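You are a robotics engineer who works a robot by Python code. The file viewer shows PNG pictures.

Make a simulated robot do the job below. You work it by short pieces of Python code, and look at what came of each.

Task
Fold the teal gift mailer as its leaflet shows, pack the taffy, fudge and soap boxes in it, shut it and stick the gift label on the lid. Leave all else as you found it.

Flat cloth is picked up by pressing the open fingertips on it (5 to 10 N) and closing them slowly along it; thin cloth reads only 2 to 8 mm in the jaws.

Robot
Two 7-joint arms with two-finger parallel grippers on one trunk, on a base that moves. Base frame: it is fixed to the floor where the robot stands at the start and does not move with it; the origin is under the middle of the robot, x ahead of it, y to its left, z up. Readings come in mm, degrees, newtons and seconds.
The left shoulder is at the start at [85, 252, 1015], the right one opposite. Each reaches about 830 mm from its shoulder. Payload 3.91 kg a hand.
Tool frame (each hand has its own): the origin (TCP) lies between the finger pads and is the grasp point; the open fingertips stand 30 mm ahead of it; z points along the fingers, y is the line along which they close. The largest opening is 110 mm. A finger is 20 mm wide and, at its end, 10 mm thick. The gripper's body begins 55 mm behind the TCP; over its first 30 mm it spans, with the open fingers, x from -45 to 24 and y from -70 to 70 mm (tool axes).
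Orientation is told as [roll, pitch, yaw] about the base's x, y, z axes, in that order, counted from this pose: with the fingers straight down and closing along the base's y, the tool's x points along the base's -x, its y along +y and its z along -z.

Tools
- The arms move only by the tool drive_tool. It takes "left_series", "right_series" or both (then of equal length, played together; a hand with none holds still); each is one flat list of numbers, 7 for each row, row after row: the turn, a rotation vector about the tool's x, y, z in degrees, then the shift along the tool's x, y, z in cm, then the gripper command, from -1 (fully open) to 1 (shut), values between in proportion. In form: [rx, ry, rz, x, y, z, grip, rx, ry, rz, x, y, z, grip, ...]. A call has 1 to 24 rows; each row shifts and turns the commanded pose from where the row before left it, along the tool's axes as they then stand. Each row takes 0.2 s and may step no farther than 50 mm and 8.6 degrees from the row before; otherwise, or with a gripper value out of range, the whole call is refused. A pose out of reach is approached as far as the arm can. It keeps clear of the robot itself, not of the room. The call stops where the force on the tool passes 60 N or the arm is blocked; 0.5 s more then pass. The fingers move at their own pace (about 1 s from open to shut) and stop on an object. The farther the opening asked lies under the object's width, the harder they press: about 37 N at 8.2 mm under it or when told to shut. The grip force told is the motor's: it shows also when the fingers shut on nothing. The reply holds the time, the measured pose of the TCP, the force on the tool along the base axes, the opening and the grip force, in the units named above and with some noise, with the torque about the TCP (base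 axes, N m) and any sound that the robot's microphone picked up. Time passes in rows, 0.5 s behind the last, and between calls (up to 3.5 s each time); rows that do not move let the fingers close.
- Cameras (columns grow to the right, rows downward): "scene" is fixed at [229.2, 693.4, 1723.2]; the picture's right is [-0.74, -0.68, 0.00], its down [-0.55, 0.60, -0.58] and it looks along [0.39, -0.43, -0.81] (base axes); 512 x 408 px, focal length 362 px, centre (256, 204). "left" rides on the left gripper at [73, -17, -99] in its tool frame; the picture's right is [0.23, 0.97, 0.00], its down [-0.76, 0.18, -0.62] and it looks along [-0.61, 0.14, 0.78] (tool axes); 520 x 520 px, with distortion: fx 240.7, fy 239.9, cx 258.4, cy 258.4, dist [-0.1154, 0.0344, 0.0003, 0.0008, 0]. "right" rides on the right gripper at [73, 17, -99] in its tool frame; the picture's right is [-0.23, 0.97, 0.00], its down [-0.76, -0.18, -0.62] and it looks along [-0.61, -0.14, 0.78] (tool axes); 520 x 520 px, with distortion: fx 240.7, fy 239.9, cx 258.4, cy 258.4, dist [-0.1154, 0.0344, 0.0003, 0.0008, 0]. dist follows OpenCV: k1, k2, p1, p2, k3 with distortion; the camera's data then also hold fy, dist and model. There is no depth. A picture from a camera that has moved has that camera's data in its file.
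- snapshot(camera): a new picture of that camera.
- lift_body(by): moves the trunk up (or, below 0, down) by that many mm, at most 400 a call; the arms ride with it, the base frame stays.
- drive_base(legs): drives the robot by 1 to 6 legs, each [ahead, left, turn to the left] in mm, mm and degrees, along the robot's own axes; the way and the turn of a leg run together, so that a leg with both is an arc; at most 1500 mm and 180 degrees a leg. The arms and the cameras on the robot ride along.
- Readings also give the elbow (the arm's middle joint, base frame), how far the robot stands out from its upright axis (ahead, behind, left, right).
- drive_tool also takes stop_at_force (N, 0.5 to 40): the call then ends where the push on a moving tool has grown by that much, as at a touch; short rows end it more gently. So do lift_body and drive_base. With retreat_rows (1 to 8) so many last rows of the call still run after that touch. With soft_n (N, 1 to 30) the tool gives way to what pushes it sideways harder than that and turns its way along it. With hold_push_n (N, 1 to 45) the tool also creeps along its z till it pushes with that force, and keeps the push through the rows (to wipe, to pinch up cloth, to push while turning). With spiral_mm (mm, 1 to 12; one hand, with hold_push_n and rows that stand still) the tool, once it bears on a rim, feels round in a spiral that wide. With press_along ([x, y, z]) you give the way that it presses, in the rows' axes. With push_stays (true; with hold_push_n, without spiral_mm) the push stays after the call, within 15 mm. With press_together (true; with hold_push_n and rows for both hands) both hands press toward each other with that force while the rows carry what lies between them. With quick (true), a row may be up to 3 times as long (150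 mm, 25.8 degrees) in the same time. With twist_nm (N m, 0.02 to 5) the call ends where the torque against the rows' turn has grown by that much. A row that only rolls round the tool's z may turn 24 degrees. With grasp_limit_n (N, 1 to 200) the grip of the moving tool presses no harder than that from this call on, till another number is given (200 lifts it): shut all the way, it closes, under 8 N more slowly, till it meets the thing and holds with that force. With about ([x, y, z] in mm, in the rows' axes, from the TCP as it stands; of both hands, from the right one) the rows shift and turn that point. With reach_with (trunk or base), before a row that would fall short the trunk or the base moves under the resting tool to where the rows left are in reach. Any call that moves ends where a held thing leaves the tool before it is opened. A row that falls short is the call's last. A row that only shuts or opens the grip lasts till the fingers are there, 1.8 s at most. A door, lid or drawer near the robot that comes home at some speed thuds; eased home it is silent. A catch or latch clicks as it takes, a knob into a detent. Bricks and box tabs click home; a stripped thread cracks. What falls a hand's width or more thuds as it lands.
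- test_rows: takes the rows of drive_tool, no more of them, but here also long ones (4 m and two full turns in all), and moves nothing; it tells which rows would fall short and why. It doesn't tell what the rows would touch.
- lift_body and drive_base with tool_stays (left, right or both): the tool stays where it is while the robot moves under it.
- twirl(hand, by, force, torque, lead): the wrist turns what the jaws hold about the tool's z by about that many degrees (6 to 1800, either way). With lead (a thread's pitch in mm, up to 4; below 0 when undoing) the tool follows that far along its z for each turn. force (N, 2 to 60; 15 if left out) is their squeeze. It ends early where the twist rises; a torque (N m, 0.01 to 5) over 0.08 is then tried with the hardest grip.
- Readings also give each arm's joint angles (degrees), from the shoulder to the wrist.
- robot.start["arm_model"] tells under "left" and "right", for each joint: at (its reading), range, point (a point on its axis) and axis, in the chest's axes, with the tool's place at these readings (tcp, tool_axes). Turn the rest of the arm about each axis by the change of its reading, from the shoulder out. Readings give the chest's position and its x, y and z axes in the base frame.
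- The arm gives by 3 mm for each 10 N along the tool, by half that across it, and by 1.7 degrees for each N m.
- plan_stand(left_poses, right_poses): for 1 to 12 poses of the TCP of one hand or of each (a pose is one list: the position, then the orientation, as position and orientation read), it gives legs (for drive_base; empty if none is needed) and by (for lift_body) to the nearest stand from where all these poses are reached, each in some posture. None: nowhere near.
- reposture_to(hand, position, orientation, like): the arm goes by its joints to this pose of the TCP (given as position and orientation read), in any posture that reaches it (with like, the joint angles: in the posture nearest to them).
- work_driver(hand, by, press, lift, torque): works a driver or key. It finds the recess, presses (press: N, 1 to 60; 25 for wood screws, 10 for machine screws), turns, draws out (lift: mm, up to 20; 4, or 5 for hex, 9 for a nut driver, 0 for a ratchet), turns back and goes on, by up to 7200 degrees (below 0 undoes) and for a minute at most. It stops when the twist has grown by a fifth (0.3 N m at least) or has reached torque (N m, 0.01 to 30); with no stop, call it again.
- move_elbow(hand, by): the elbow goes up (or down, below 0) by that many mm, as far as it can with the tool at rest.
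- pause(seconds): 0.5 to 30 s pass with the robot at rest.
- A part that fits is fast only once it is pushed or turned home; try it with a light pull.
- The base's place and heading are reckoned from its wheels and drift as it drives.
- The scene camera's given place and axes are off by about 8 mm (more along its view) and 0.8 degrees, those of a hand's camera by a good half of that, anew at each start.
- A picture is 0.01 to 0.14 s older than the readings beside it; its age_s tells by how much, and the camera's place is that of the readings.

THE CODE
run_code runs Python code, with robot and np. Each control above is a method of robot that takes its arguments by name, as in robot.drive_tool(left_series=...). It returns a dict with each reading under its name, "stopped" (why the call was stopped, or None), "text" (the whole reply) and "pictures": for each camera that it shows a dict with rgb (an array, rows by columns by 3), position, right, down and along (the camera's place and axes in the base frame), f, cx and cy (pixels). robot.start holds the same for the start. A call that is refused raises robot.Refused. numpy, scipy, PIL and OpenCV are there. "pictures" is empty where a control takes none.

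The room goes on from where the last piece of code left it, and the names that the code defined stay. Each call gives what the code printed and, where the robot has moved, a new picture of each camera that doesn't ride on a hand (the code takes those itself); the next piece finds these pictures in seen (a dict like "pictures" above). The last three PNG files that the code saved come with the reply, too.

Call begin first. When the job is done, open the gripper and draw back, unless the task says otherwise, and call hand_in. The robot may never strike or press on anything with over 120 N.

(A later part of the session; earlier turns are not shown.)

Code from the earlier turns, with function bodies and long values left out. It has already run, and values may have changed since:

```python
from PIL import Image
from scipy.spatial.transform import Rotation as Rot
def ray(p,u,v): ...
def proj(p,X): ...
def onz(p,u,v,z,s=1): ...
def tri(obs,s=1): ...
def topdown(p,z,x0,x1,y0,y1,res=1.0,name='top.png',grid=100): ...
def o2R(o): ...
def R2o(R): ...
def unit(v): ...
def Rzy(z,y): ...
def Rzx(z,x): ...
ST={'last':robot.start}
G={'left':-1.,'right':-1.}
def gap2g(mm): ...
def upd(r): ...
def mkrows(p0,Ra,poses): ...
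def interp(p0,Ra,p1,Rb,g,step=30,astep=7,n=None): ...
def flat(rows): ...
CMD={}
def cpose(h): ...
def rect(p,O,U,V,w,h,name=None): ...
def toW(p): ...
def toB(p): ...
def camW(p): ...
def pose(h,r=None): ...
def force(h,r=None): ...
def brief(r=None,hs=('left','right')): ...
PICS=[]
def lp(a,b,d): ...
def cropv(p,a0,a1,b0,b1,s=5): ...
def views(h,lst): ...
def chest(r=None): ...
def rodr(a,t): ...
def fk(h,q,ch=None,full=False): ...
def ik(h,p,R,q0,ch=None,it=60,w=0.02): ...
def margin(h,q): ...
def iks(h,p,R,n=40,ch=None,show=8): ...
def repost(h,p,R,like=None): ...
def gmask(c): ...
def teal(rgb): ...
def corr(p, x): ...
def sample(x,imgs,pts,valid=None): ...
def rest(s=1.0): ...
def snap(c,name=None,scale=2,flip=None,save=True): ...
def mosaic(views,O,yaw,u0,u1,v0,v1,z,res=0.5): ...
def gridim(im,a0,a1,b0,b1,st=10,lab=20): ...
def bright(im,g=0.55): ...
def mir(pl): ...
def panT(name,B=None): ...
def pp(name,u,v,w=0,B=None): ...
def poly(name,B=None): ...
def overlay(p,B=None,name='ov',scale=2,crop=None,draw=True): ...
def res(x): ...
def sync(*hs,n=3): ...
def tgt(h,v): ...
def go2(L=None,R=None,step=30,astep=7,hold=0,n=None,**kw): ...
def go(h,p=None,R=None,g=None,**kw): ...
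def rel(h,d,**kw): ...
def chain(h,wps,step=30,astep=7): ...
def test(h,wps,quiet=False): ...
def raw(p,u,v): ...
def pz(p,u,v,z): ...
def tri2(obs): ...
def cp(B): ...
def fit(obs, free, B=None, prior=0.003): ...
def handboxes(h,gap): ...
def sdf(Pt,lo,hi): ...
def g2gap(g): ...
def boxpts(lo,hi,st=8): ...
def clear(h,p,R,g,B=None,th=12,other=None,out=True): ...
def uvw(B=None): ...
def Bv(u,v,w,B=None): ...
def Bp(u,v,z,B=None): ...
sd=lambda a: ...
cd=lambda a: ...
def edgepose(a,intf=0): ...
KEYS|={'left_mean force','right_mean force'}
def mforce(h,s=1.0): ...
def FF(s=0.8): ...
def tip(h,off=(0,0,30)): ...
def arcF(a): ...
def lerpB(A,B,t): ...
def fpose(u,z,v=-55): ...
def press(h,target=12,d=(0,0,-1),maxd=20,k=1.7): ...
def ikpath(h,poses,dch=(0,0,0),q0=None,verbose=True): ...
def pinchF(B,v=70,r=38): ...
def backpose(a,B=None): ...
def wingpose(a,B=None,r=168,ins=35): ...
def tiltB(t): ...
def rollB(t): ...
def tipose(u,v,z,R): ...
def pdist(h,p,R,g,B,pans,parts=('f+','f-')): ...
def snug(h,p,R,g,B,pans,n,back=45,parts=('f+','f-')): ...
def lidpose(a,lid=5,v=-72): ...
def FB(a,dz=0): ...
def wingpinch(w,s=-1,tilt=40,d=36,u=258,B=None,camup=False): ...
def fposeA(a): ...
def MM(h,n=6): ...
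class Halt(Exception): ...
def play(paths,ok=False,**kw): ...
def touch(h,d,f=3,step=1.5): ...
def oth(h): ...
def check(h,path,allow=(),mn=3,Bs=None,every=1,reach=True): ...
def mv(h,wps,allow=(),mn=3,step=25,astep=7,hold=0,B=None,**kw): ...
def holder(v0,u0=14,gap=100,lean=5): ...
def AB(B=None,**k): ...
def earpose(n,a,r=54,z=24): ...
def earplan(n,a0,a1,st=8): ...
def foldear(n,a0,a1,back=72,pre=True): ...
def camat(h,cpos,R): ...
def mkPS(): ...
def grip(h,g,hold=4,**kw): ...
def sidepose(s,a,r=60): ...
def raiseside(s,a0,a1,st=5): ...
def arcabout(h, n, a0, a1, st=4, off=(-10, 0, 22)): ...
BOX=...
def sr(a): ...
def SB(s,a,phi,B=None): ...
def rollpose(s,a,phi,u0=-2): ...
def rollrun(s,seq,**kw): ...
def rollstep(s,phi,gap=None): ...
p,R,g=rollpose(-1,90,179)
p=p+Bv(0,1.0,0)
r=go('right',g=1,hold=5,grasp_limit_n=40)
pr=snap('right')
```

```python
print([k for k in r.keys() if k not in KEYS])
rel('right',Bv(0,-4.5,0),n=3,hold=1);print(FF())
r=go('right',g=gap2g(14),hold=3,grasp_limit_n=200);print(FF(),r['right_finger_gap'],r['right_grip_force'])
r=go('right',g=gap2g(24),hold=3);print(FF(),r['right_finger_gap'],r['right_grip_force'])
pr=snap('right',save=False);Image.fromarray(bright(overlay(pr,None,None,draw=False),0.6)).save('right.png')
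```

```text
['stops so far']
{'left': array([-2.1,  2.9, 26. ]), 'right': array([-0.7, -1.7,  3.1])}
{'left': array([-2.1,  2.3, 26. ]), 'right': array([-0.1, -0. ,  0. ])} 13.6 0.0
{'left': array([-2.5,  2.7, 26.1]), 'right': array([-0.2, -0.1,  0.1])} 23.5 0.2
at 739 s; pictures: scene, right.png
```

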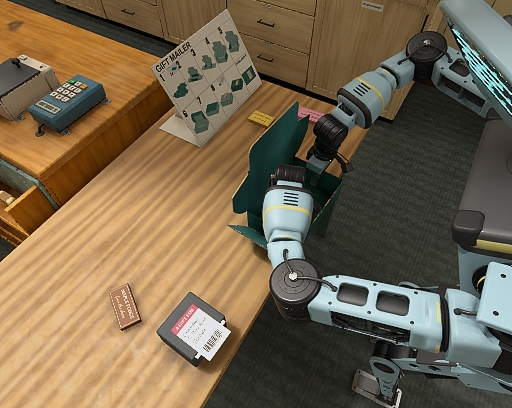

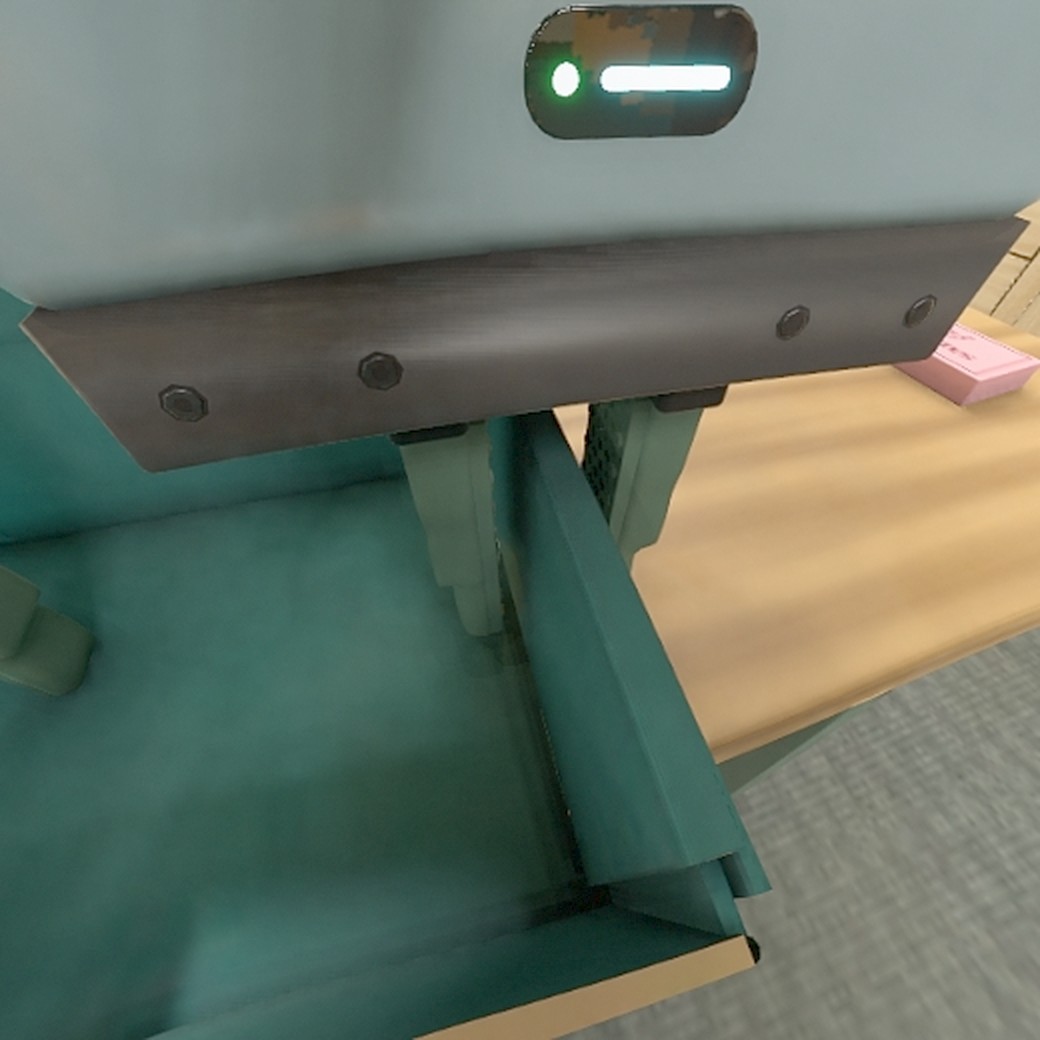

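```python
KNOWN=('time_s','left_','right_','left joints','right joints','trunk travel','robot x','stands out','chest ','stops so far','at ')
def upd(r):
    if 'left_position' in r: ST['last']=r
    for l in r['text'].split('\n'):
        if l.strip() and not l.startswith(KNOWN): print('  ##',l[:200])
    return r
KEYS|={'stops so far'}
BOX['a'].update(SR=90,PR=90,IR=90,F=88,B=90,eFR=90,eBR=90)
mv('right',[(CMD['right'][0]+[0,0,80],),(CMD['right'][0]+[-20,-60,130],)],allow=('f+/','f-/'))
rel('left',[0,0,22],n=4);mv('left',[(CMD['left'][0]+[0,0,80],),(CMD['left'][0]+[-40,70,150],)])
grip('left',-1,hold=1);grip('right',-1,hold=3)
pl=snap('left',save=False);overlay(pl,None,'left');pr=snap('right',save=False);overlay(pr,None,'right');
```

```text
## taken
  ## taken
at 749 s; pictures: scene, left.png, right.png
```

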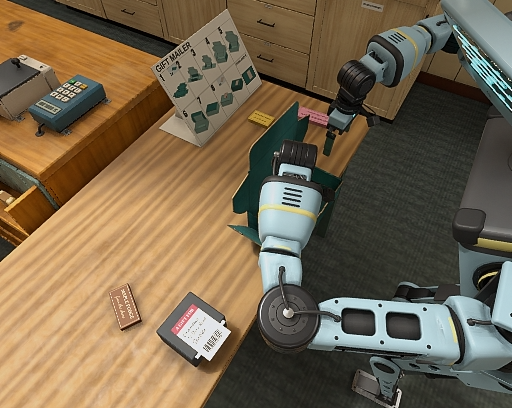

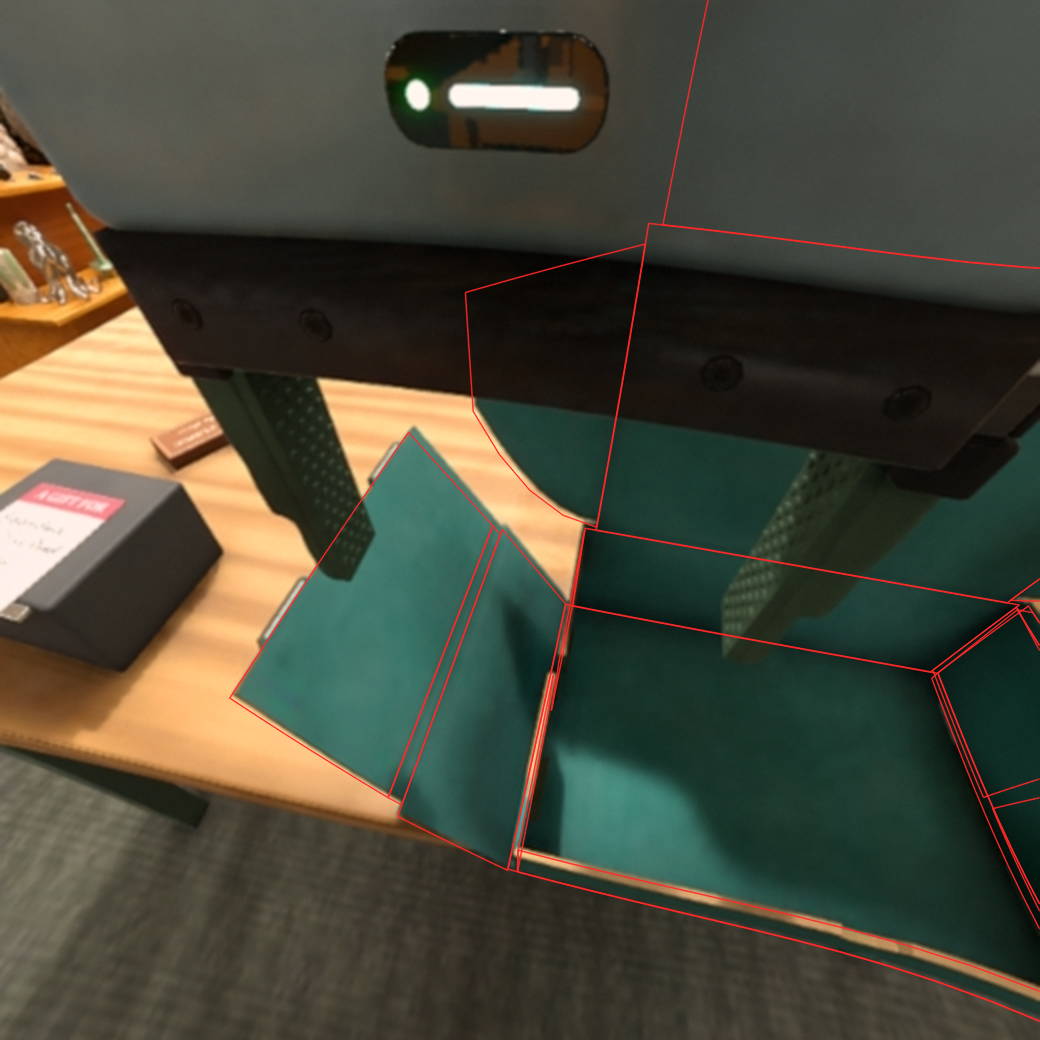

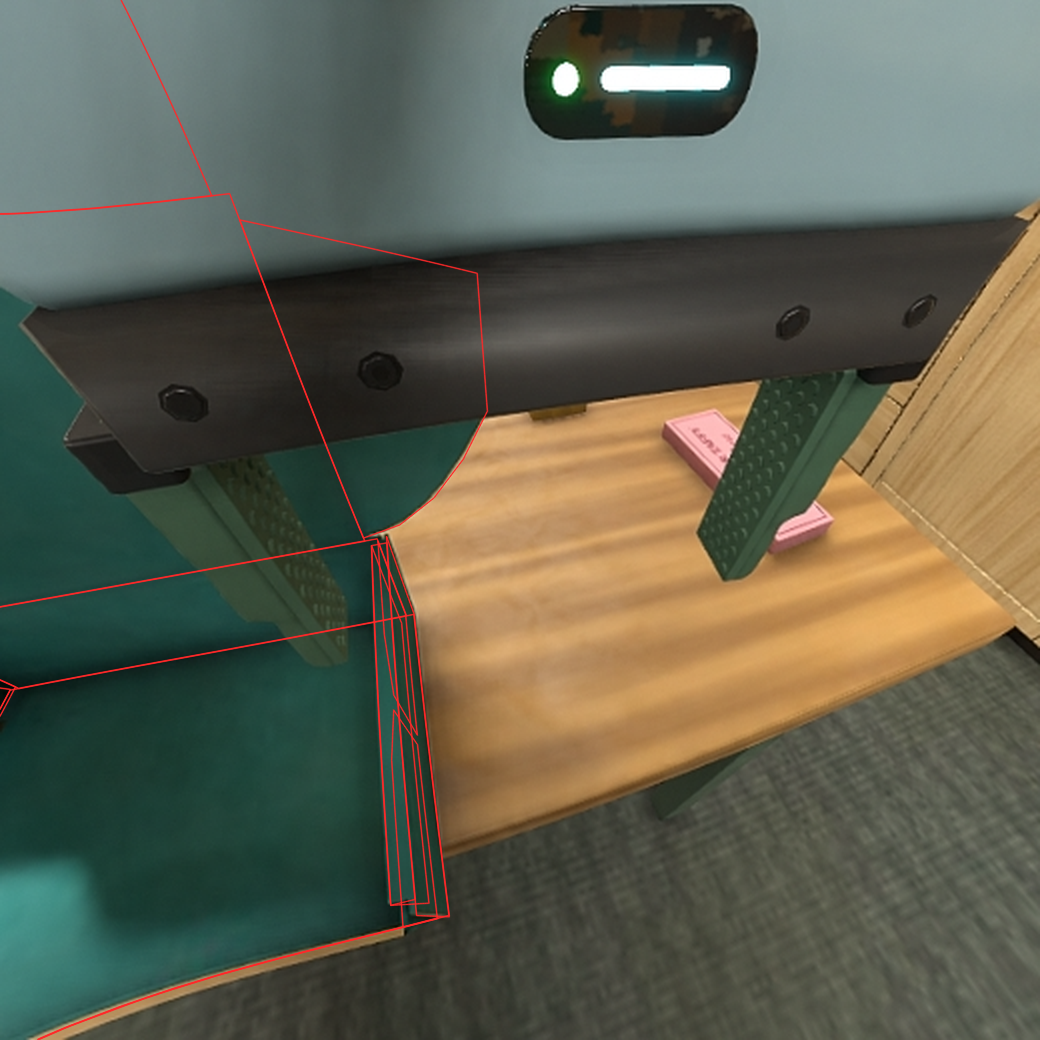

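```python
KNOWN+=('taken',);BOX['a']['F']=87;BOX['x']+=0.7
p,R,g=rollpose(1,43,0)
grip('left',g,hold=2)
mv('left',[(CMD['left'][0]+[-70,80,30],),(p+[-120,10,30],R),(p+[-100,10,0],R)])
HR=holder(-62,gap=70);grip('right',HR[2],hold=3)
mv('right',[(HR[0]+[0,0,110],HR[1]),(HR[0]+[0,0,20],)]);mv('right',[(HR[0],)],allow=('/floor','/table'),step=7);print(press('right',26))
mv('left',[(p,)])
rollrun(1,[(a,0) for a in range(47,91,4)]+[(90,0)])
rollrun(1,[(90,f) for f in range(5,46,5)])
rollrun(1,[(90,f) for f in range(50,86,5)])
pl=snap('left',save=False);overlay(pl,SB(1,90,85),'left');
```

```text
(np.float64(25.919999999999998), 12.778823529411767)
CLEARANCE left {'body/disp': (-23.1, 4)}
Traceback (most recent call last):
  File "code102", line 8, in <module>
    mv('left',[(p,)])
    ~~^^^^^^^^^^^^^^^
  File "code69", line 21, in mv
    path=chain(h,wps,step,astep);check(h,path,allow,mn,B);return play({h:path+[path[-1]]*hold},**kw)
                                 ~~~~~^^^^^^^^^^^^^^^^^^^
  File "code69", line 16, in check
    if bad: print('CLEARANCE',h,bad);raise Halt()
                                     ^^^^^^^^^^^^
Halt
at 764 s; pictures: scene
```

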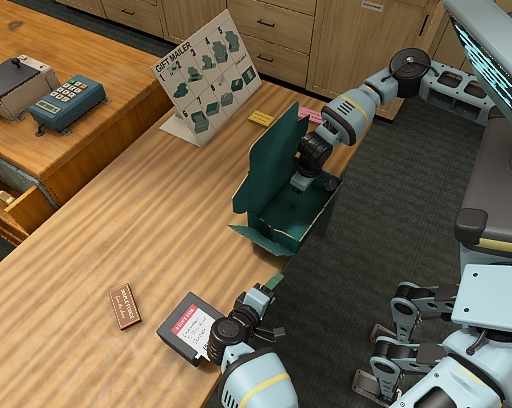

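```python
for a in(50,52,55,60):
    p,R,g=rollpose(1,a,0);print(a,end=' ');clear('left',p,R,g,th=14)
Rs=uvw()@Rzx([0,-np.tan(np.radians(54)),-1],[-1,0,0]);C=SB(1,51,0)
ps=snug('left',pp('IL',-2,275,0,C)-Rs@np.array([0,-37,30]),Rs,g,C,['IL'],panT('IL',C)[0][:,2],back=25,parts=('f-',));clear('left',ps,Rs,g,th=14)
```

```text
50 l {'f-/IL': 12.8, 'body/disp': -10.0}
52 l {'f-/IL': 7.7, 'body/disp': -5.0}
55 l {'f-/IL': 0.0, 'body/disp': 3.2}
60 l {'f-/IL': -5.8, 'body/disp': 18.1}
l {'f-/IL': 9.8, 'body/disp': 4.9}
at 764 s; pictures: none, as the robot has not moved
```

```python
ps=ps+Bv(0,-2.5,2);clear('left',ps,Rs,g,th=14)
mv('left',[(ps+[-100,0,0],Rs),(ps,)],mn=4,step=15);print(FF())
p,R,g=rollpose(1,63,0);mv('left',[(p,R)],allow=('f-/IL',),B=SB(1,63,0),step=7,mn=4)
rollrun(1,[(a,0) for a in range(67,91,4)]+[(90,0)])
rollrun(1,[(90,f) for f in range(5,46,5)])
rollrun(1,[(90,f) for f in range(50,86,5)])
pl=snap('left',save=False);overlay(pl,SB(1,90,85),'left');
```

```text
l {'f-/IL': 6.7, 'body/disp': 7.5}
CLEARANCE left {'f-/IL': (1.7, 5)}
Traceback (most recent call last):
  File "code104", line 3, in <module>
    mv('left',[(ps+[-100,0,0],Rs),(ps,)],mn=4,step=15);print(FF())
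    ~~^^^^^^^^^^^^^^^^^^^^^^^^^^^^^^^^^^^^^^^^^^^^^^^^
  File "code69", line 21, in mv
    path=chain(h,wps,step,astep);check(h,path,allow,mn,B);return play({h:path+[path[-1]]*hold},**kw)
                                 ~~~~~^^^^^^^^^^^^^^^^^^^
  File "code69", line 16, in check
    if bad: print('CLEARANCE',h,bad);raise Halt()
                                     ^^^^^^^^^^^^
Halt
at 764 s; pictures: none, as the robot has not moved
```

```python
mv('left',[(ps+Bv(-100,0,0),Rs),(ps,)],mn=4,step=15);print(FF())
p,R,g=rollpose(1,63,0);mv('left',[(p,R)],allow=('f-/IL',),B=SB(1,63,0),step=7,mn=4)
rollrun(1,[(a,0) for a in range(67,91,4)]+[(90,0)])
rollrun(1,[(90,f) for f in range(5,46,5)])
rollrun(1,[(90,f) for f in range(50,86,5)])
pl=snap('left',save=False);overlay(pl,SB(1,90,85),'left');
```

```text
{'left': array([ 0. , -0.1, -0. ]), 'right': array([-1.6, -3.5, 25.2])}
(90, 0) {'left': array([0.6, 0.7, 0.1]), 'right': array([-1.7, -3.7, 25.1])} 64.3
(90, 45) {'left': array([-0.4,  0.8,  1.6]), 'right': array([-1. , -3.1, 24.8])} 64.4
(90, 85) {'left': array([ 1.3, -0.7,  2. ]), 'right': array([-1.7, -3.5, 25.3])} 64.4
at 777 s; pictures: scene, left.png
```

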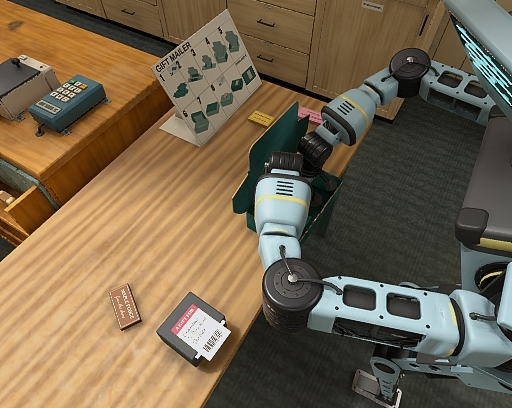

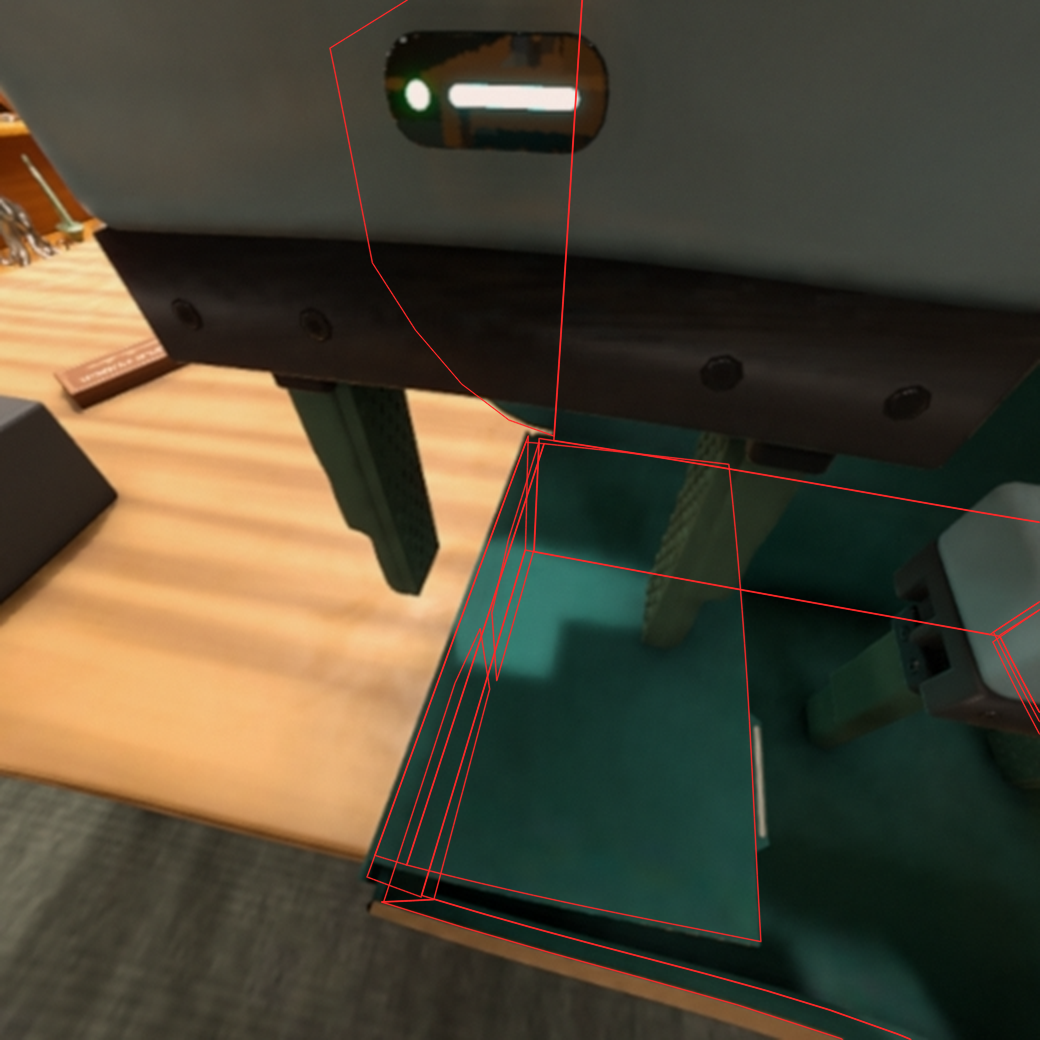

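```python
for f in(92,100,110,120): rollstep(1,f,64)
for f in(133,143,153,162): rollstep(1,f)
p,R=CMD['left'];c=uvw().T@(p+R[:,2]*30-Bp(0,0,0));print(c)
def sq(q,z,gap,**kw):
    go('left',Bp(c[0],q,z)-R[:,2]*30,R,n=2);r=go('left',g=gap2g(gap),hold=3,**kw);print(q,gap,FF(0.6),r['left_finger_gap'],r['left_grip_force'])
sq(119,c[2],22);sq(122,c[2]+1,14);sq(124.5,c[2]+1.5,0,grasp_limit_n=40)
pl=snap('left',save=False);Image.fromarray(bright(overlay(pl,None,None,draw=False),0.6)).save('left.png')
```

```text
92 {'left': array([-0.5, -0.9,  2.3]), 'right': array([-1.3, -2.9, 24.7])} 64.1 0.5
100 {'left': array([0.2, 0.5, 1.9]), 'right': array([-1.4, -2.8, 25.3])} 64.0 0.0
110 {'left': array([0.1, 0. , 1.5]), 'right': array([-1.3, -3. , 24.9])} 64.0 0.0
120 {'left': array([ 0.3, -0.2,  1. ]), 'right': array([-1.6, -3.3, 25.4])} 64.1 0.4
133 {'left': array([-0.6, -0.4,  2.1]), 'right': array([-1.5, -3.2, 25. ])} 58.3 0.9
143 {'left': array([-0.5, -1.4,  1.6]), 'right': array([-1.3, -3.1, 24.9])} 50.7 0.5
153 {'left': array([ 0.8, -1.4,  1.9]), 'right': array([-1.4, -3. , 25.2])} 41.7 0.3
162 {'left': array([-0.5, -1.7,  1.8]), 'right': array([-1.6, -2.7, 25.1])} 32.9 0.9
[ -2.  115.7  20.2]
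119 22 {'left': array([-0.4, -5.7,  3.6]), 'right': array([-1. , -2.1, 24.7])} 25.0 13.6
122 14 {'left': array([-0.6, -3.7,  1.7]), 'right': array([-1.1,  0.1, 25.1])} 18.1 18.7
124.5 0 {'left': array([-0.8, -0.8,  4.1]), 'right': array([-0.5, -0.4, 24.7])} 8.9 36.5
at 798 s; pictures: scene, left.png
```

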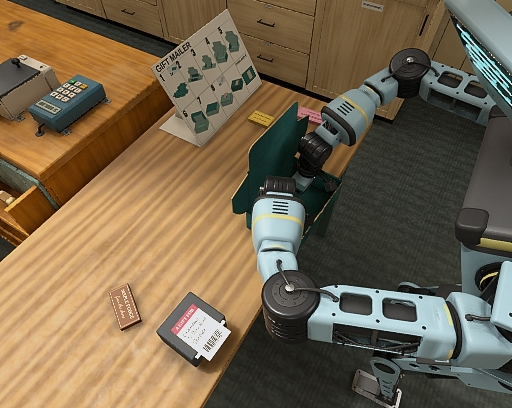

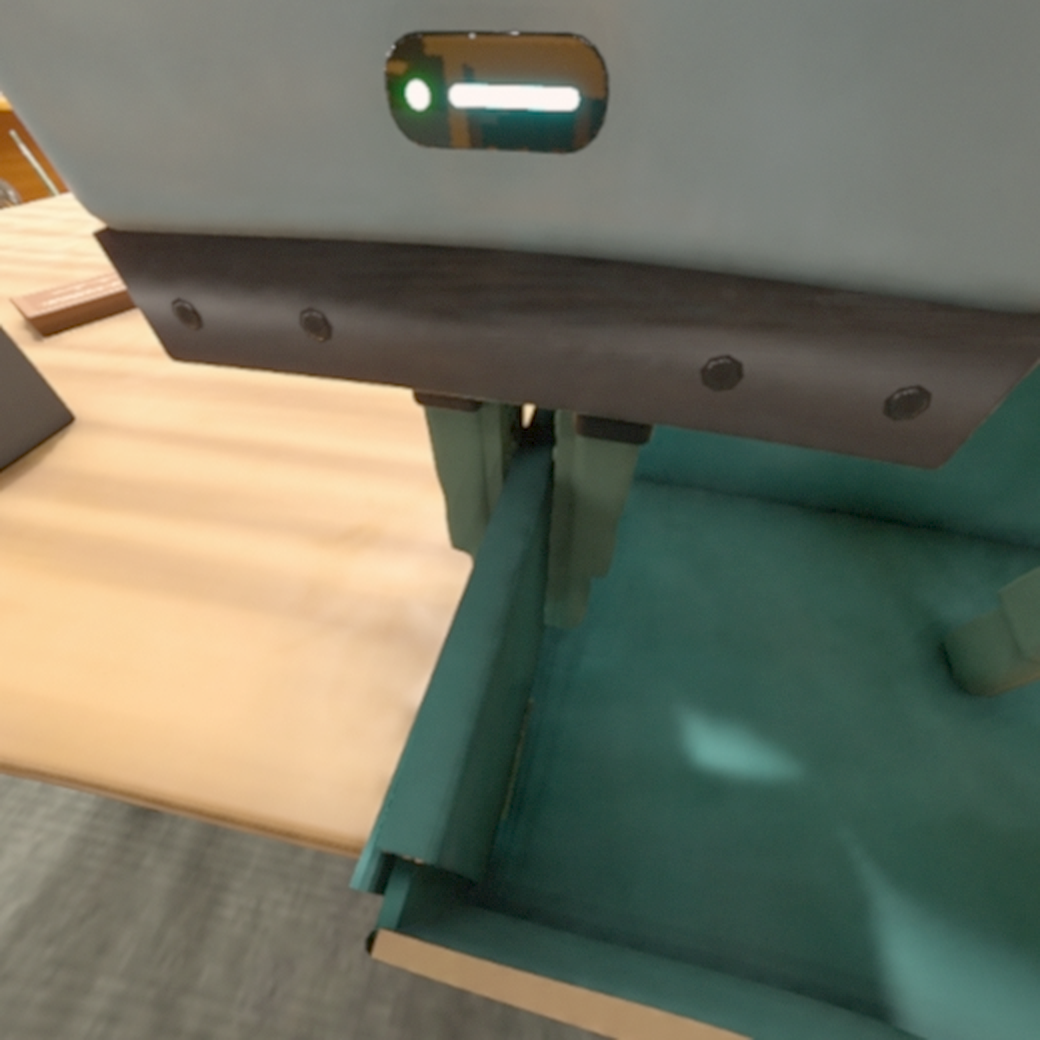

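```python
r=go('left',g=gap2g(14),hold=3,grasp_limit_n=200);print(FF(),r['left_finger_gap'],r['left_grip_force'])
r=go('left',g=gap2g(26),hold=3);print(FF(),r['left_finger_gap'],r['left_grip_force'])
BOX['a'].update(SL=90,PL=90,IL=90,eFL=90,eBL=90)
mv('left',[(CMD['left'][0]+[0,0,80],),(CMD['left'][0]+[-40,130,170],)],allow=('f+/','f-/'))
rel('right',[0,0,22],n=4);mv('right',[(CMD['right'][0]+[0,0,80],)]);grip('right',-1,hold=1)
Rq=uvw()@o2R([-30,-8,-90]) 
def lookpose(h,cpos,target,up):
    # tool pose with the camera at cpos and target seen about 28 deg above the picture's middle
    d=unit(np.array(target,float)-cpos);R=Rzx(d,up)@Rot.from_euler('y',12,degrees=True).as_matrix()
    return camat(h,cpos,R),R
p,R=lookpose('right',Bp(-10,10,175),Bp(0,122,0),Bv(0,-1,0));print(R2o(R));clear('right',p,R,-1,other=oth('right'))
p2,R2=lookpose('right',Bp(-70,-20,190),Bp(0,-122,0),Bv(-1,0,0));print(R2o(R2));clear('right',p2,R2,-1,other=oth('right'))
```

```text
## heard: click, click
  >> heard click, click
{'left': array([ 0.1,  0.1, -0.2]), 'right': array([-1.2, -0.5, 24.6])} 13.8 0.2
{'left': array([ 0.3,  0.2, -0. ]), 'right': array([-0.6, -0.9, 24.5])} 26.1 0.1
[ -3.5 -20.5  86.9]
r {'f-/B': 3.2, 'f-/lid': 0.5, 'body/lid': 1.0, 'f+/eFL': -1.3, 'f-/eBL': 5.0, 'f+/SL': -2.2, 'f-/SL': 4.1, 'f+/PL': -4.9, 'f-/PL': 1.3, 'f+/IL': -4.9, 'f-/IL': 1.3, 'f-/wL': 0.6, 'body/wL': 1.7}
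[-28.4  -5.3  -1.5]
r {}
at 809 s; pictures: scene
```

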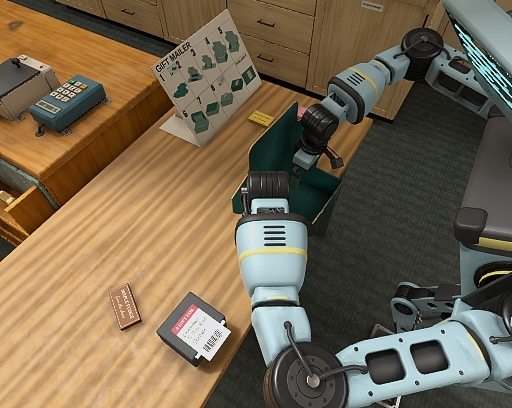

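```python
p2,R2=lookpose('right',Bp(-75,0,180),Bp(0,-122,0),Bv(-1,0,0))
mv('right',[(p2,R2)],hold=3);pa=snap('right',save=False)
def footview(p,s):
    R,t=panT('floor');im=rect(p,pp('floor',85,s*(121.7+14),1.5),R[:,0]*-170,R[:,1]*-s*36,1360,288);return bright(im,0.5)
Image.fromarray(bright(overlay(pa,None,None,draw=False),0.55)).save('right.png')
p3,R3=lookpose('right',Bp(-75,0,180),Bp(0,122,0),Bv(-1,0,0))
mv('right',[(Bp(-10,0,150),uvw()@o2R([0,-5,0])),(p3,R3)],hold=3);pb=snap('right',save=False)
Image.fromarray(bright(overlay(pb,None,None,draw=False),0.55)).save('left.png')
Image.fromarray(np.vstack([footview(pa,-1),footview(pb,1)])).save('a.png')
```

```text
at 813 s; pictures: scene, right.png, left.png, a.png
```

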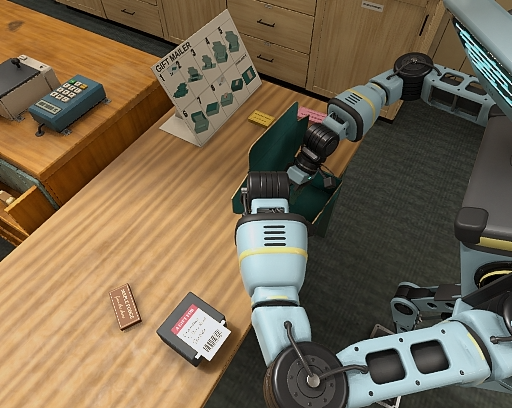

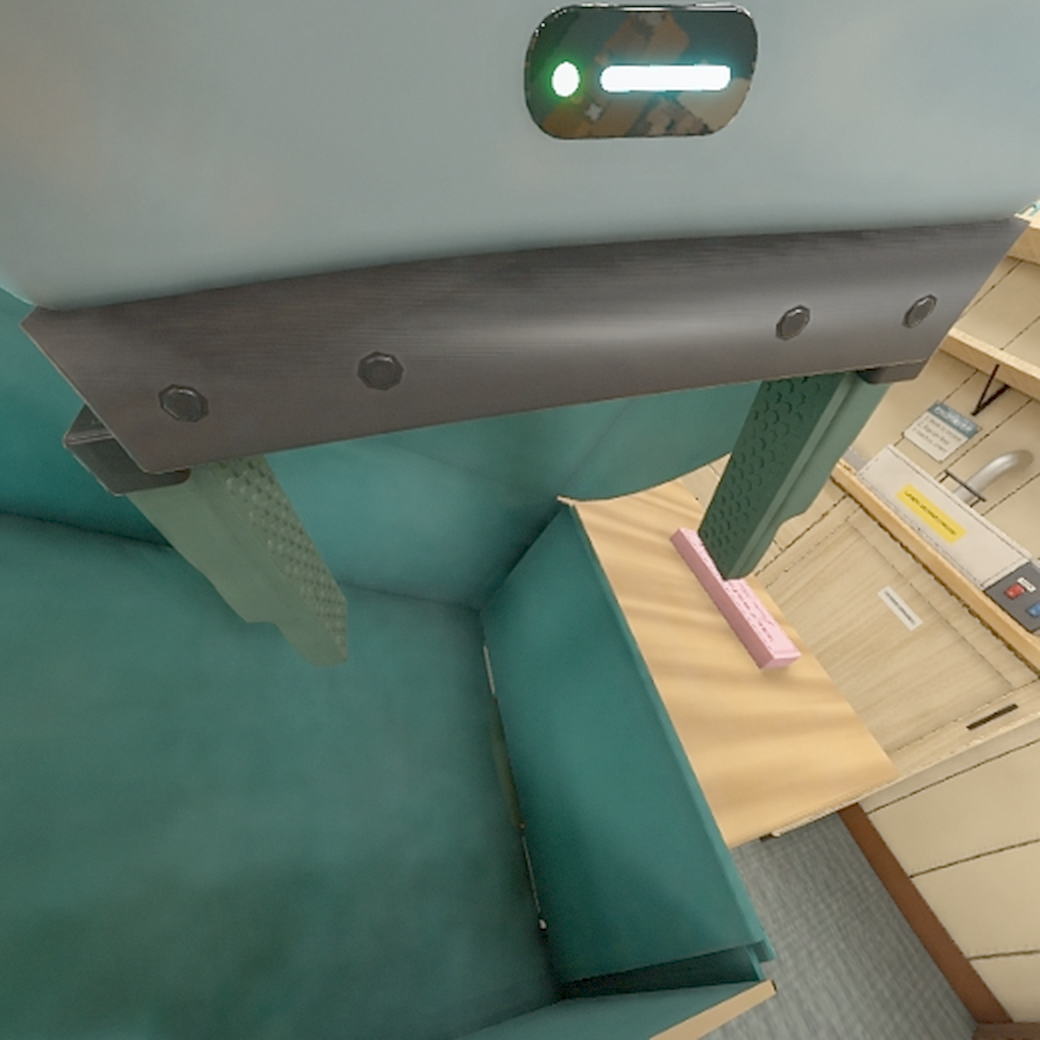

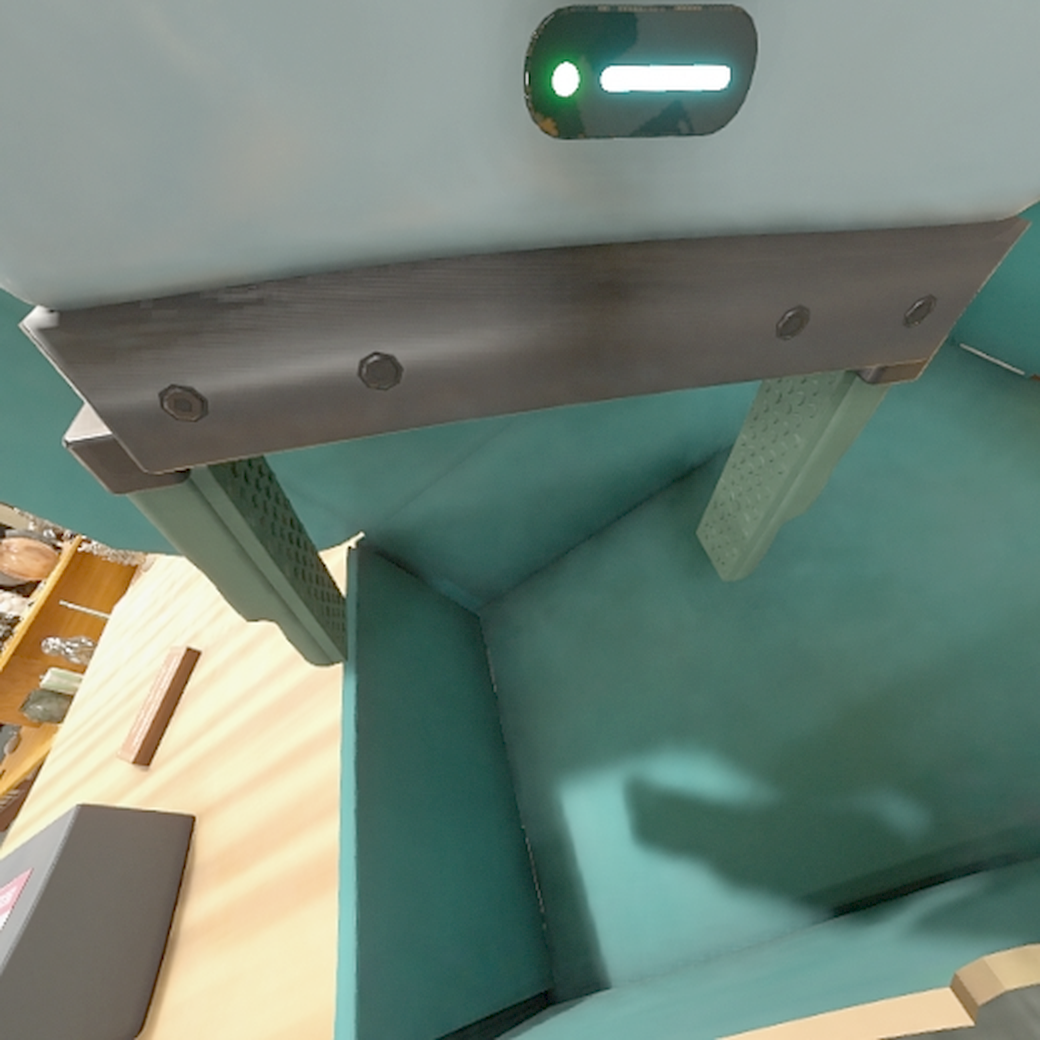

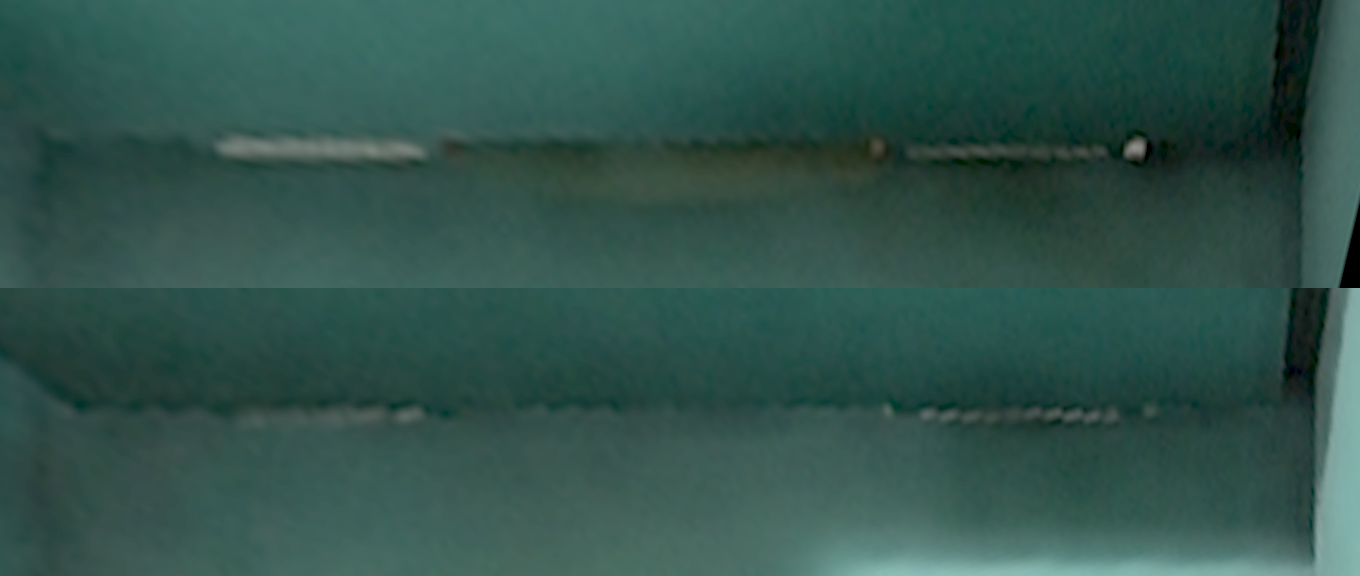

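```python
import inspect
print(BOX)
for h in ('left','right'):
    print(h, pose(h)[0].round(1), R2o(pose(h)[1]), G[h])
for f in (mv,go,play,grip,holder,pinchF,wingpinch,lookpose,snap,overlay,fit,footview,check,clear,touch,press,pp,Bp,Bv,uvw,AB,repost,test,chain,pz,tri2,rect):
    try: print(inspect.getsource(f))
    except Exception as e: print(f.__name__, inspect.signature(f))
s=snap('scene','scene')
```

```text
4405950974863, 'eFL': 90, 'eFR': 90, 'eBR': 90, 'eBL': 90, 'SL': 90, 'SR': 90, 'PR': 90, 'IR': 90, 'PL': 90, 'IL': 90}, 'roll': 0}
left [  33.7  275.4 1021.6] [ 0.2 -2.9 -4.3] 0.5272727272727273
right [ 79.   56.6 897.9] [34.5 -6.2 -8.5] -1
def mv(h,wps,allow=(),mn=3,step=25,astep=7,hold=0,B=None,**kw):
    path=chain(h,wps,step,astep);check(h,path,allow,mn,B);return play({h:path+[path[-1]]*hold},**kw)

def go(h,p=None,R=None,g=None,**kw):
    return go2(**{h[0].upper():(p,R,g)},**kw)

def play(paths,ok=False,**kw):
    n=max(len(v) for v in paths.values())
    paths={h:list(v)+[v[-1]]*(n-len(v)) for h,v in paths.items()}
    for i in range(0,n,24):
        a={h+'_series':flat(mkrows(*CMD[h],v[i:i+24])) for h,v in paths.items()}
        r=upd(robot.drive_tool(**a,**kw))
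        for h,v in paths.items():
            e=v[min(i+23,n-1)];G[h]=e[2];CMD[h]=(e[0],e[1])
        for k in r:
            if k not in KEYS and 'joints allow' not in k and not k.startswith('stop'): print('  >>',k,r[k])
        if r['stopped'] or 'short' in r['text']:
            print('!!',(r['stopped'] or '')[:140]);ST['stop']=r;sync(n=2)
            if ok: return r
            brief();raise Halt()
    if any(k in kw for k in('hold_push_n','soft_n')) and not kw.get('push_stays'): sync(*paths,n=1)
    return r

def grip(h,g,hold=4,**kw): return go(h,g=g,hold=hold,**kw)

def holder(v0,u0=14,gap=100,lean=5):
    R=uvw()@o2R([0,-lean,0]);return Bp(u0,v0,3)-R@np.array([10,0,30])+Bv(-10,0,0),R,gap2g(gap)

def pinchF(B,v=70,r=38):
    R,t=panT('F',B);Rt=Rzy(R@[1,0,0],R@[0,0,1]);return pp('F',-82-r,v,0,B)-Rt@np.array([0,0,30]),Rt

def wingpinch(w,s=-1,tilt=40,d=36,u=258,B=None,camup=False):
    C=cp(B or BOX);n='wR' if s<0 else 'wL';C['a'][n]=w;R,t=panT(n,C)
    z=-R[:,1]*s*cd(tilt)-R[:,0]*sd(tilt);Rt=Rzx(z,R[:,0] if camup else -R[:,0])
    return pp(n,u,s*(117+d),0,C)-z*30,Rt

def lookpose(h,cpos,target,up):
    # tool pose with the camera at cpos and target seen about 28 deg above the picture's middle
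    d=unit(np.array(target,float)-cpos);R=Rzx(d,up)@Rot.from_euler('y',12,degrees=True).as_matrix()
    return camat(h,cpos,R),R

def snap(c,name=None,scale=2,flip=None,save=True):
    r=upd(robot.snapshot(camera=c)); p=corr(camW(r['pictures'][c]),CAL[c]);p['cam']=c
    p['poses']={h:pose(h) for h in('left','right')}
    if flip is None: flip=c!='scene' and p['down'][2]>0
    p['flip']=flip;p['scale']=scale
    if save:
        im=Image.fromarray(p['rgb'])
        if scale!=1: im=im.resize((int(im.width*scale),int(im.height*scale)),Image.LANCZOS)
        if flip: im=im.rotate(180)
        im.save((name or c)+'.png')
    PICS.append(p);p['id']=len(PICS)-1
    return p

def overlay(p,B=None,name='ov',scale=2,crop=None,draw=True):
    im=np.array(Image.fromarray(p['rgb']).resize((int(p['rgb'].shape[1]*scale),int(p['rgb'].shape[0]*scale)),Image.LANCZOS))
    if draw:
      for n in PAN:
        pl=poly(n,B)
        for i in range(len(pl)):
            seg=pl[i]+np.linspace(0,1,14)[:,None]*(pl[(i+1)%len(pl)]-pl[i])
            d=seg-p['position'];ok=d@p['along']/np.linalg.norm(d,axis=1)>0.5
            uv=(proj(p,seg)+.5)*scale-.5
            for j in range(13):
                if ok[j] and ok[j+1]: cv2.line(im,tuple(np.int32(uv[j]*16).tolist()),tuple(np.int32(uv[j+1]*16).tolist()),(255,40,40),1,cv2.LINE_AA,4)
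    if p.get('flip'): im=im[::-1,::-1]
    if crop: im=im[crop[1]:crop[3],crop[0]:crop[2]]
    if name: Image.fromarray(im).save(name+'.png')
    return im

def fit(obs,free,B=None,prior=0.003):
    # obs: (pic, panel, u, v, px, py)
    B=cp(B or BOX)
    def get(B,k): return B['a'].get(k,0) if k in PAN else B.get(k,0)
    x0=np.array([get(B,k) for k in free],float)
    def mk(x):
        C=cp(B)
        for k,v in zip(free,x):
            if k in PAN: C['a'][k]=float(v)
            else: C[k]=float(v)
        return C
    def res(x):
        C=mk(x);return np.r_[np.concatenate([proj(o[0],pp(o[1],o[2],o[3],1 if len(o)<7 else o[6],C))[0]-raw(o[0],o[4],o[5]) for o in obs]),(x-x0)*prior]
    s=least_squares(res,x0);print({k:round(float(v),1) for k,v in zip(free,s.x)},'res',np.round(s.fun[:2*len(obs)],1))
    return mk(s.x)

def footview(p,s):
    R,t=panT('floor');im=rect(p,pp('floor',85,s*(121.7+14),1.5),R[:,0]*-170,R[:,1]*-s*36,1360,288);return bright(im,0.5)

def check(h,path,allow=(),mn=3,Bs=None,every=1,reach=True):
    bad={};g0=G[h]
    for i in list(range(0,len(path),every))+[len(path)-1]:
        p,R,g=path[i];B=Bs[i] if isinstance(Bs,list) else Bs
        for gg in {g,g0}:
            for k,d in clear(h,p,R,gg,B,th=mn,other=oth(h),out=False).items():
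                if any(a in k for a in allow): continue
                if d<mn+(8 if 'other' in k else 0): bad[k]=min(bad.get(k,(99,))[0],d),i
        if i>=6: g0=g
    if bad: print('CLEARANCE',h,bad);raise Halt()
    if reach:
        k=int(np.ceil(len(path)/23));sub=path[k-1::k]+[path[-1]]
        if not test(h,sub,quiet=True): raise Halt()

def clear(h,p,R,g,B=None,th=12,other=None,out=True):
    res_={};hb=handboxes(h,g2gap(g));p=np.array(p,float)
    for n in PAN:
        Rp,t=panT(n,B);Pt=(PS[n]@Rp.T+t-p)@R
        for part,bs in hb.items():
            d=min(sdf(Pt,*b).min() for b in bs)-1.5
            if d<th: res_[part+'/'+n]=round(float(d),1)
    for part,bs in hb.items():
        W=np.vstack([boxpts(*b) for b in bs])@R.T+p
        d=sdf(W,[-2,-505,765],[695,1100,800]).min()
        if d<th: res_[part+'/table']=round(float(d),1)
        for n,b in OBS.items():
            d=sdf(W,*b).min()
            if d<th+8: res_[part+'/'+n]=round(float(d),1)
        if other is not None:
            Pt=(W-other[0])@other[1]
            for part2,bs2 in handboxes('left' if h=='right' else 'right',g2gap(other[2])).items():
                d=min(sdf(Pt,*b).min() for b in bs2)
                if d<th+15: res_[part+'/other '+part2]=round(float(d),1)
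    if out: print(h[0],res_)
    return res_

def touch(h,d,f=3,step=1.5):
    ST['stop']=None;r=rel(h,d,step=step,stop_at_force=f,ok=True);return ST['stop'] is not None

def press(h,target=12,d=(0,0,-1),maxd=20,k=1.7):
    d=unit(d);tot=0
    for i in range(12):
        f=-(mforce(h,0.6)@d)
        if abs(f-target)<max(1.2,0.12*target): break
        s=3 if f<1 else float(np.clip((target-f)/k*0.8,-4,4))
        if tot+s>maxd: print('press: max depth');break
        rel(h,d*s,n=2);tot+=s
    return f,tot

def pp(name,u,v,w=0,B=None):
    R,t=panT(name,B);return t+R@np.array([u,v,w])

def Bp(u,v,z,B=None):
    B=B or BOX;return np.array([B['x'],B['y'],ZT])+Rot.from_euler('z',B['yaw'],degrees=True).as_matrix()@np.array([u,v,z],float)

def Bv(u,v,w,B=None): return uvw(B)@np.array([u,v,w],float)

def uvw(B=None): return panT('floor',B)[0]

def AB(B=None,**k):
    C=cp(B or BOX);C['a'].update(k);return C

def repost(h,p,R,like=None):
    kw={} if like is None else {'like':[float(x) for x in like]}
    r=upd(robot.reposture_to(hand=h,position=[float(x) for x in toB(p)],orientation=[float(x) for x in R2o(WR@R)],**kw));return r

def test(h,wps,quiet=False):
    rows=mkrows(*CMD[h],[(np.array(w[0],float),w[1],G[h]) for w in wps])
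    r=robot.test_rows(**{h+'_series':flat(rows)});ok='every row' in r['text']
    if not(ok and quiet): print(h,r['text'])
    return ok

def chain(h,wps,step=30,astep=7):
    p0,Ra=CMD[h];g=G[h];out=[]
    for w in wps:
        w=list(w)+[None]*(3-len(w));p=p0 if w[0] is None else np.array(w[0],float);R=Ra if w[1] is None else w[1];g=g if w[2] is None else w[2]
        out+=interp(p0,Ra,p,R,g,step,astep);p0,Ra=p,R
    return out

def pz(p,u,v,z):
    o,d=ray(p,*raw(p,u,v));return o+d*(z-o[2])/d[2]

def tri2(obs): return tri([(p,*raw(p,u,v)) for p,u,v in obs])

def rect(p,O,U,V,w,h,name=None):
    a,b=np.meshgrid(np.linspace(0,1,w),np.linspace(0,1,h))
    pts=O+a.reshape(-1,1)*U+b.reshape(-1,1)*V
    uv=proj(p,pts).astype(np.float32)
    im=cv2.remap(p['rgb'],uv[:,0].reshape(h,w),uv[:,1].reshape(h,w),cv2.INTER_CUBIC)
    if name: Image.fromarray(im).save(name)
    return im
at 813 s; pictures: scene.png
```

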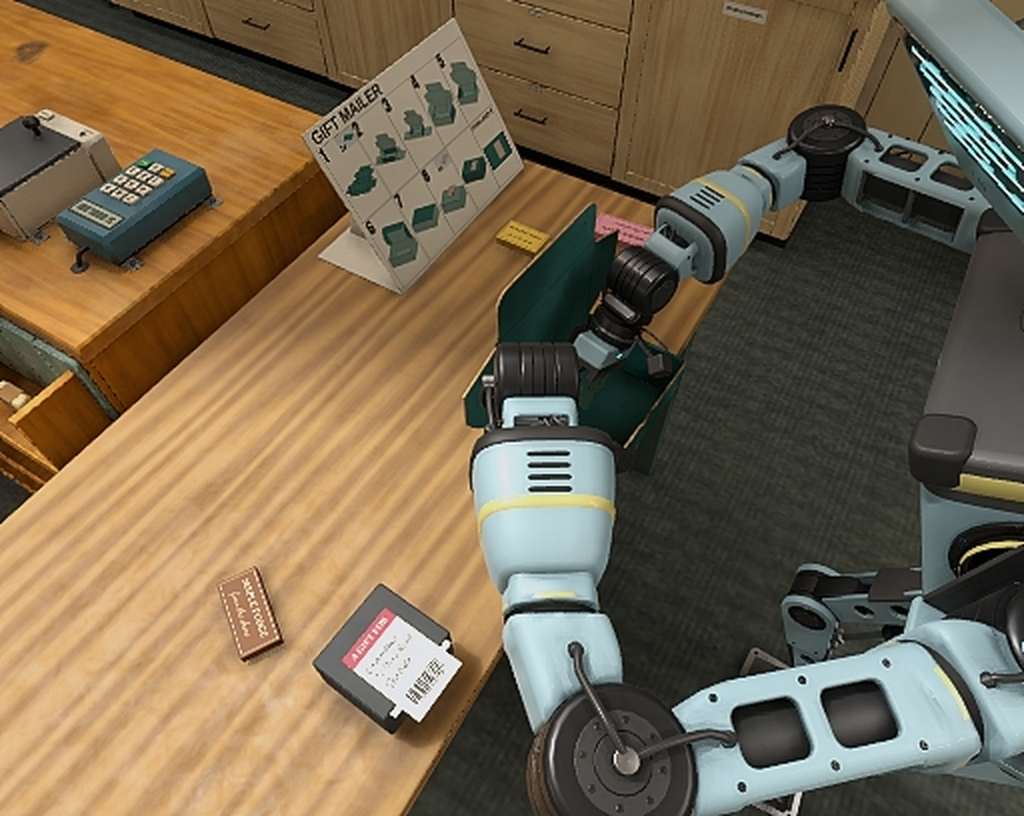

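```python
a=footview(PICS[120],-1);b=footview(PICS[121],1)
Image.fromarray(np.vstack([a,b])).save('feet.png')
overlay(PICS[120],name='p120',draw=False);overlay(PICS[121],name='p121',draw=False)
```

```text
at 813 s; pictures: feet.png, p120.png, p121.png
```

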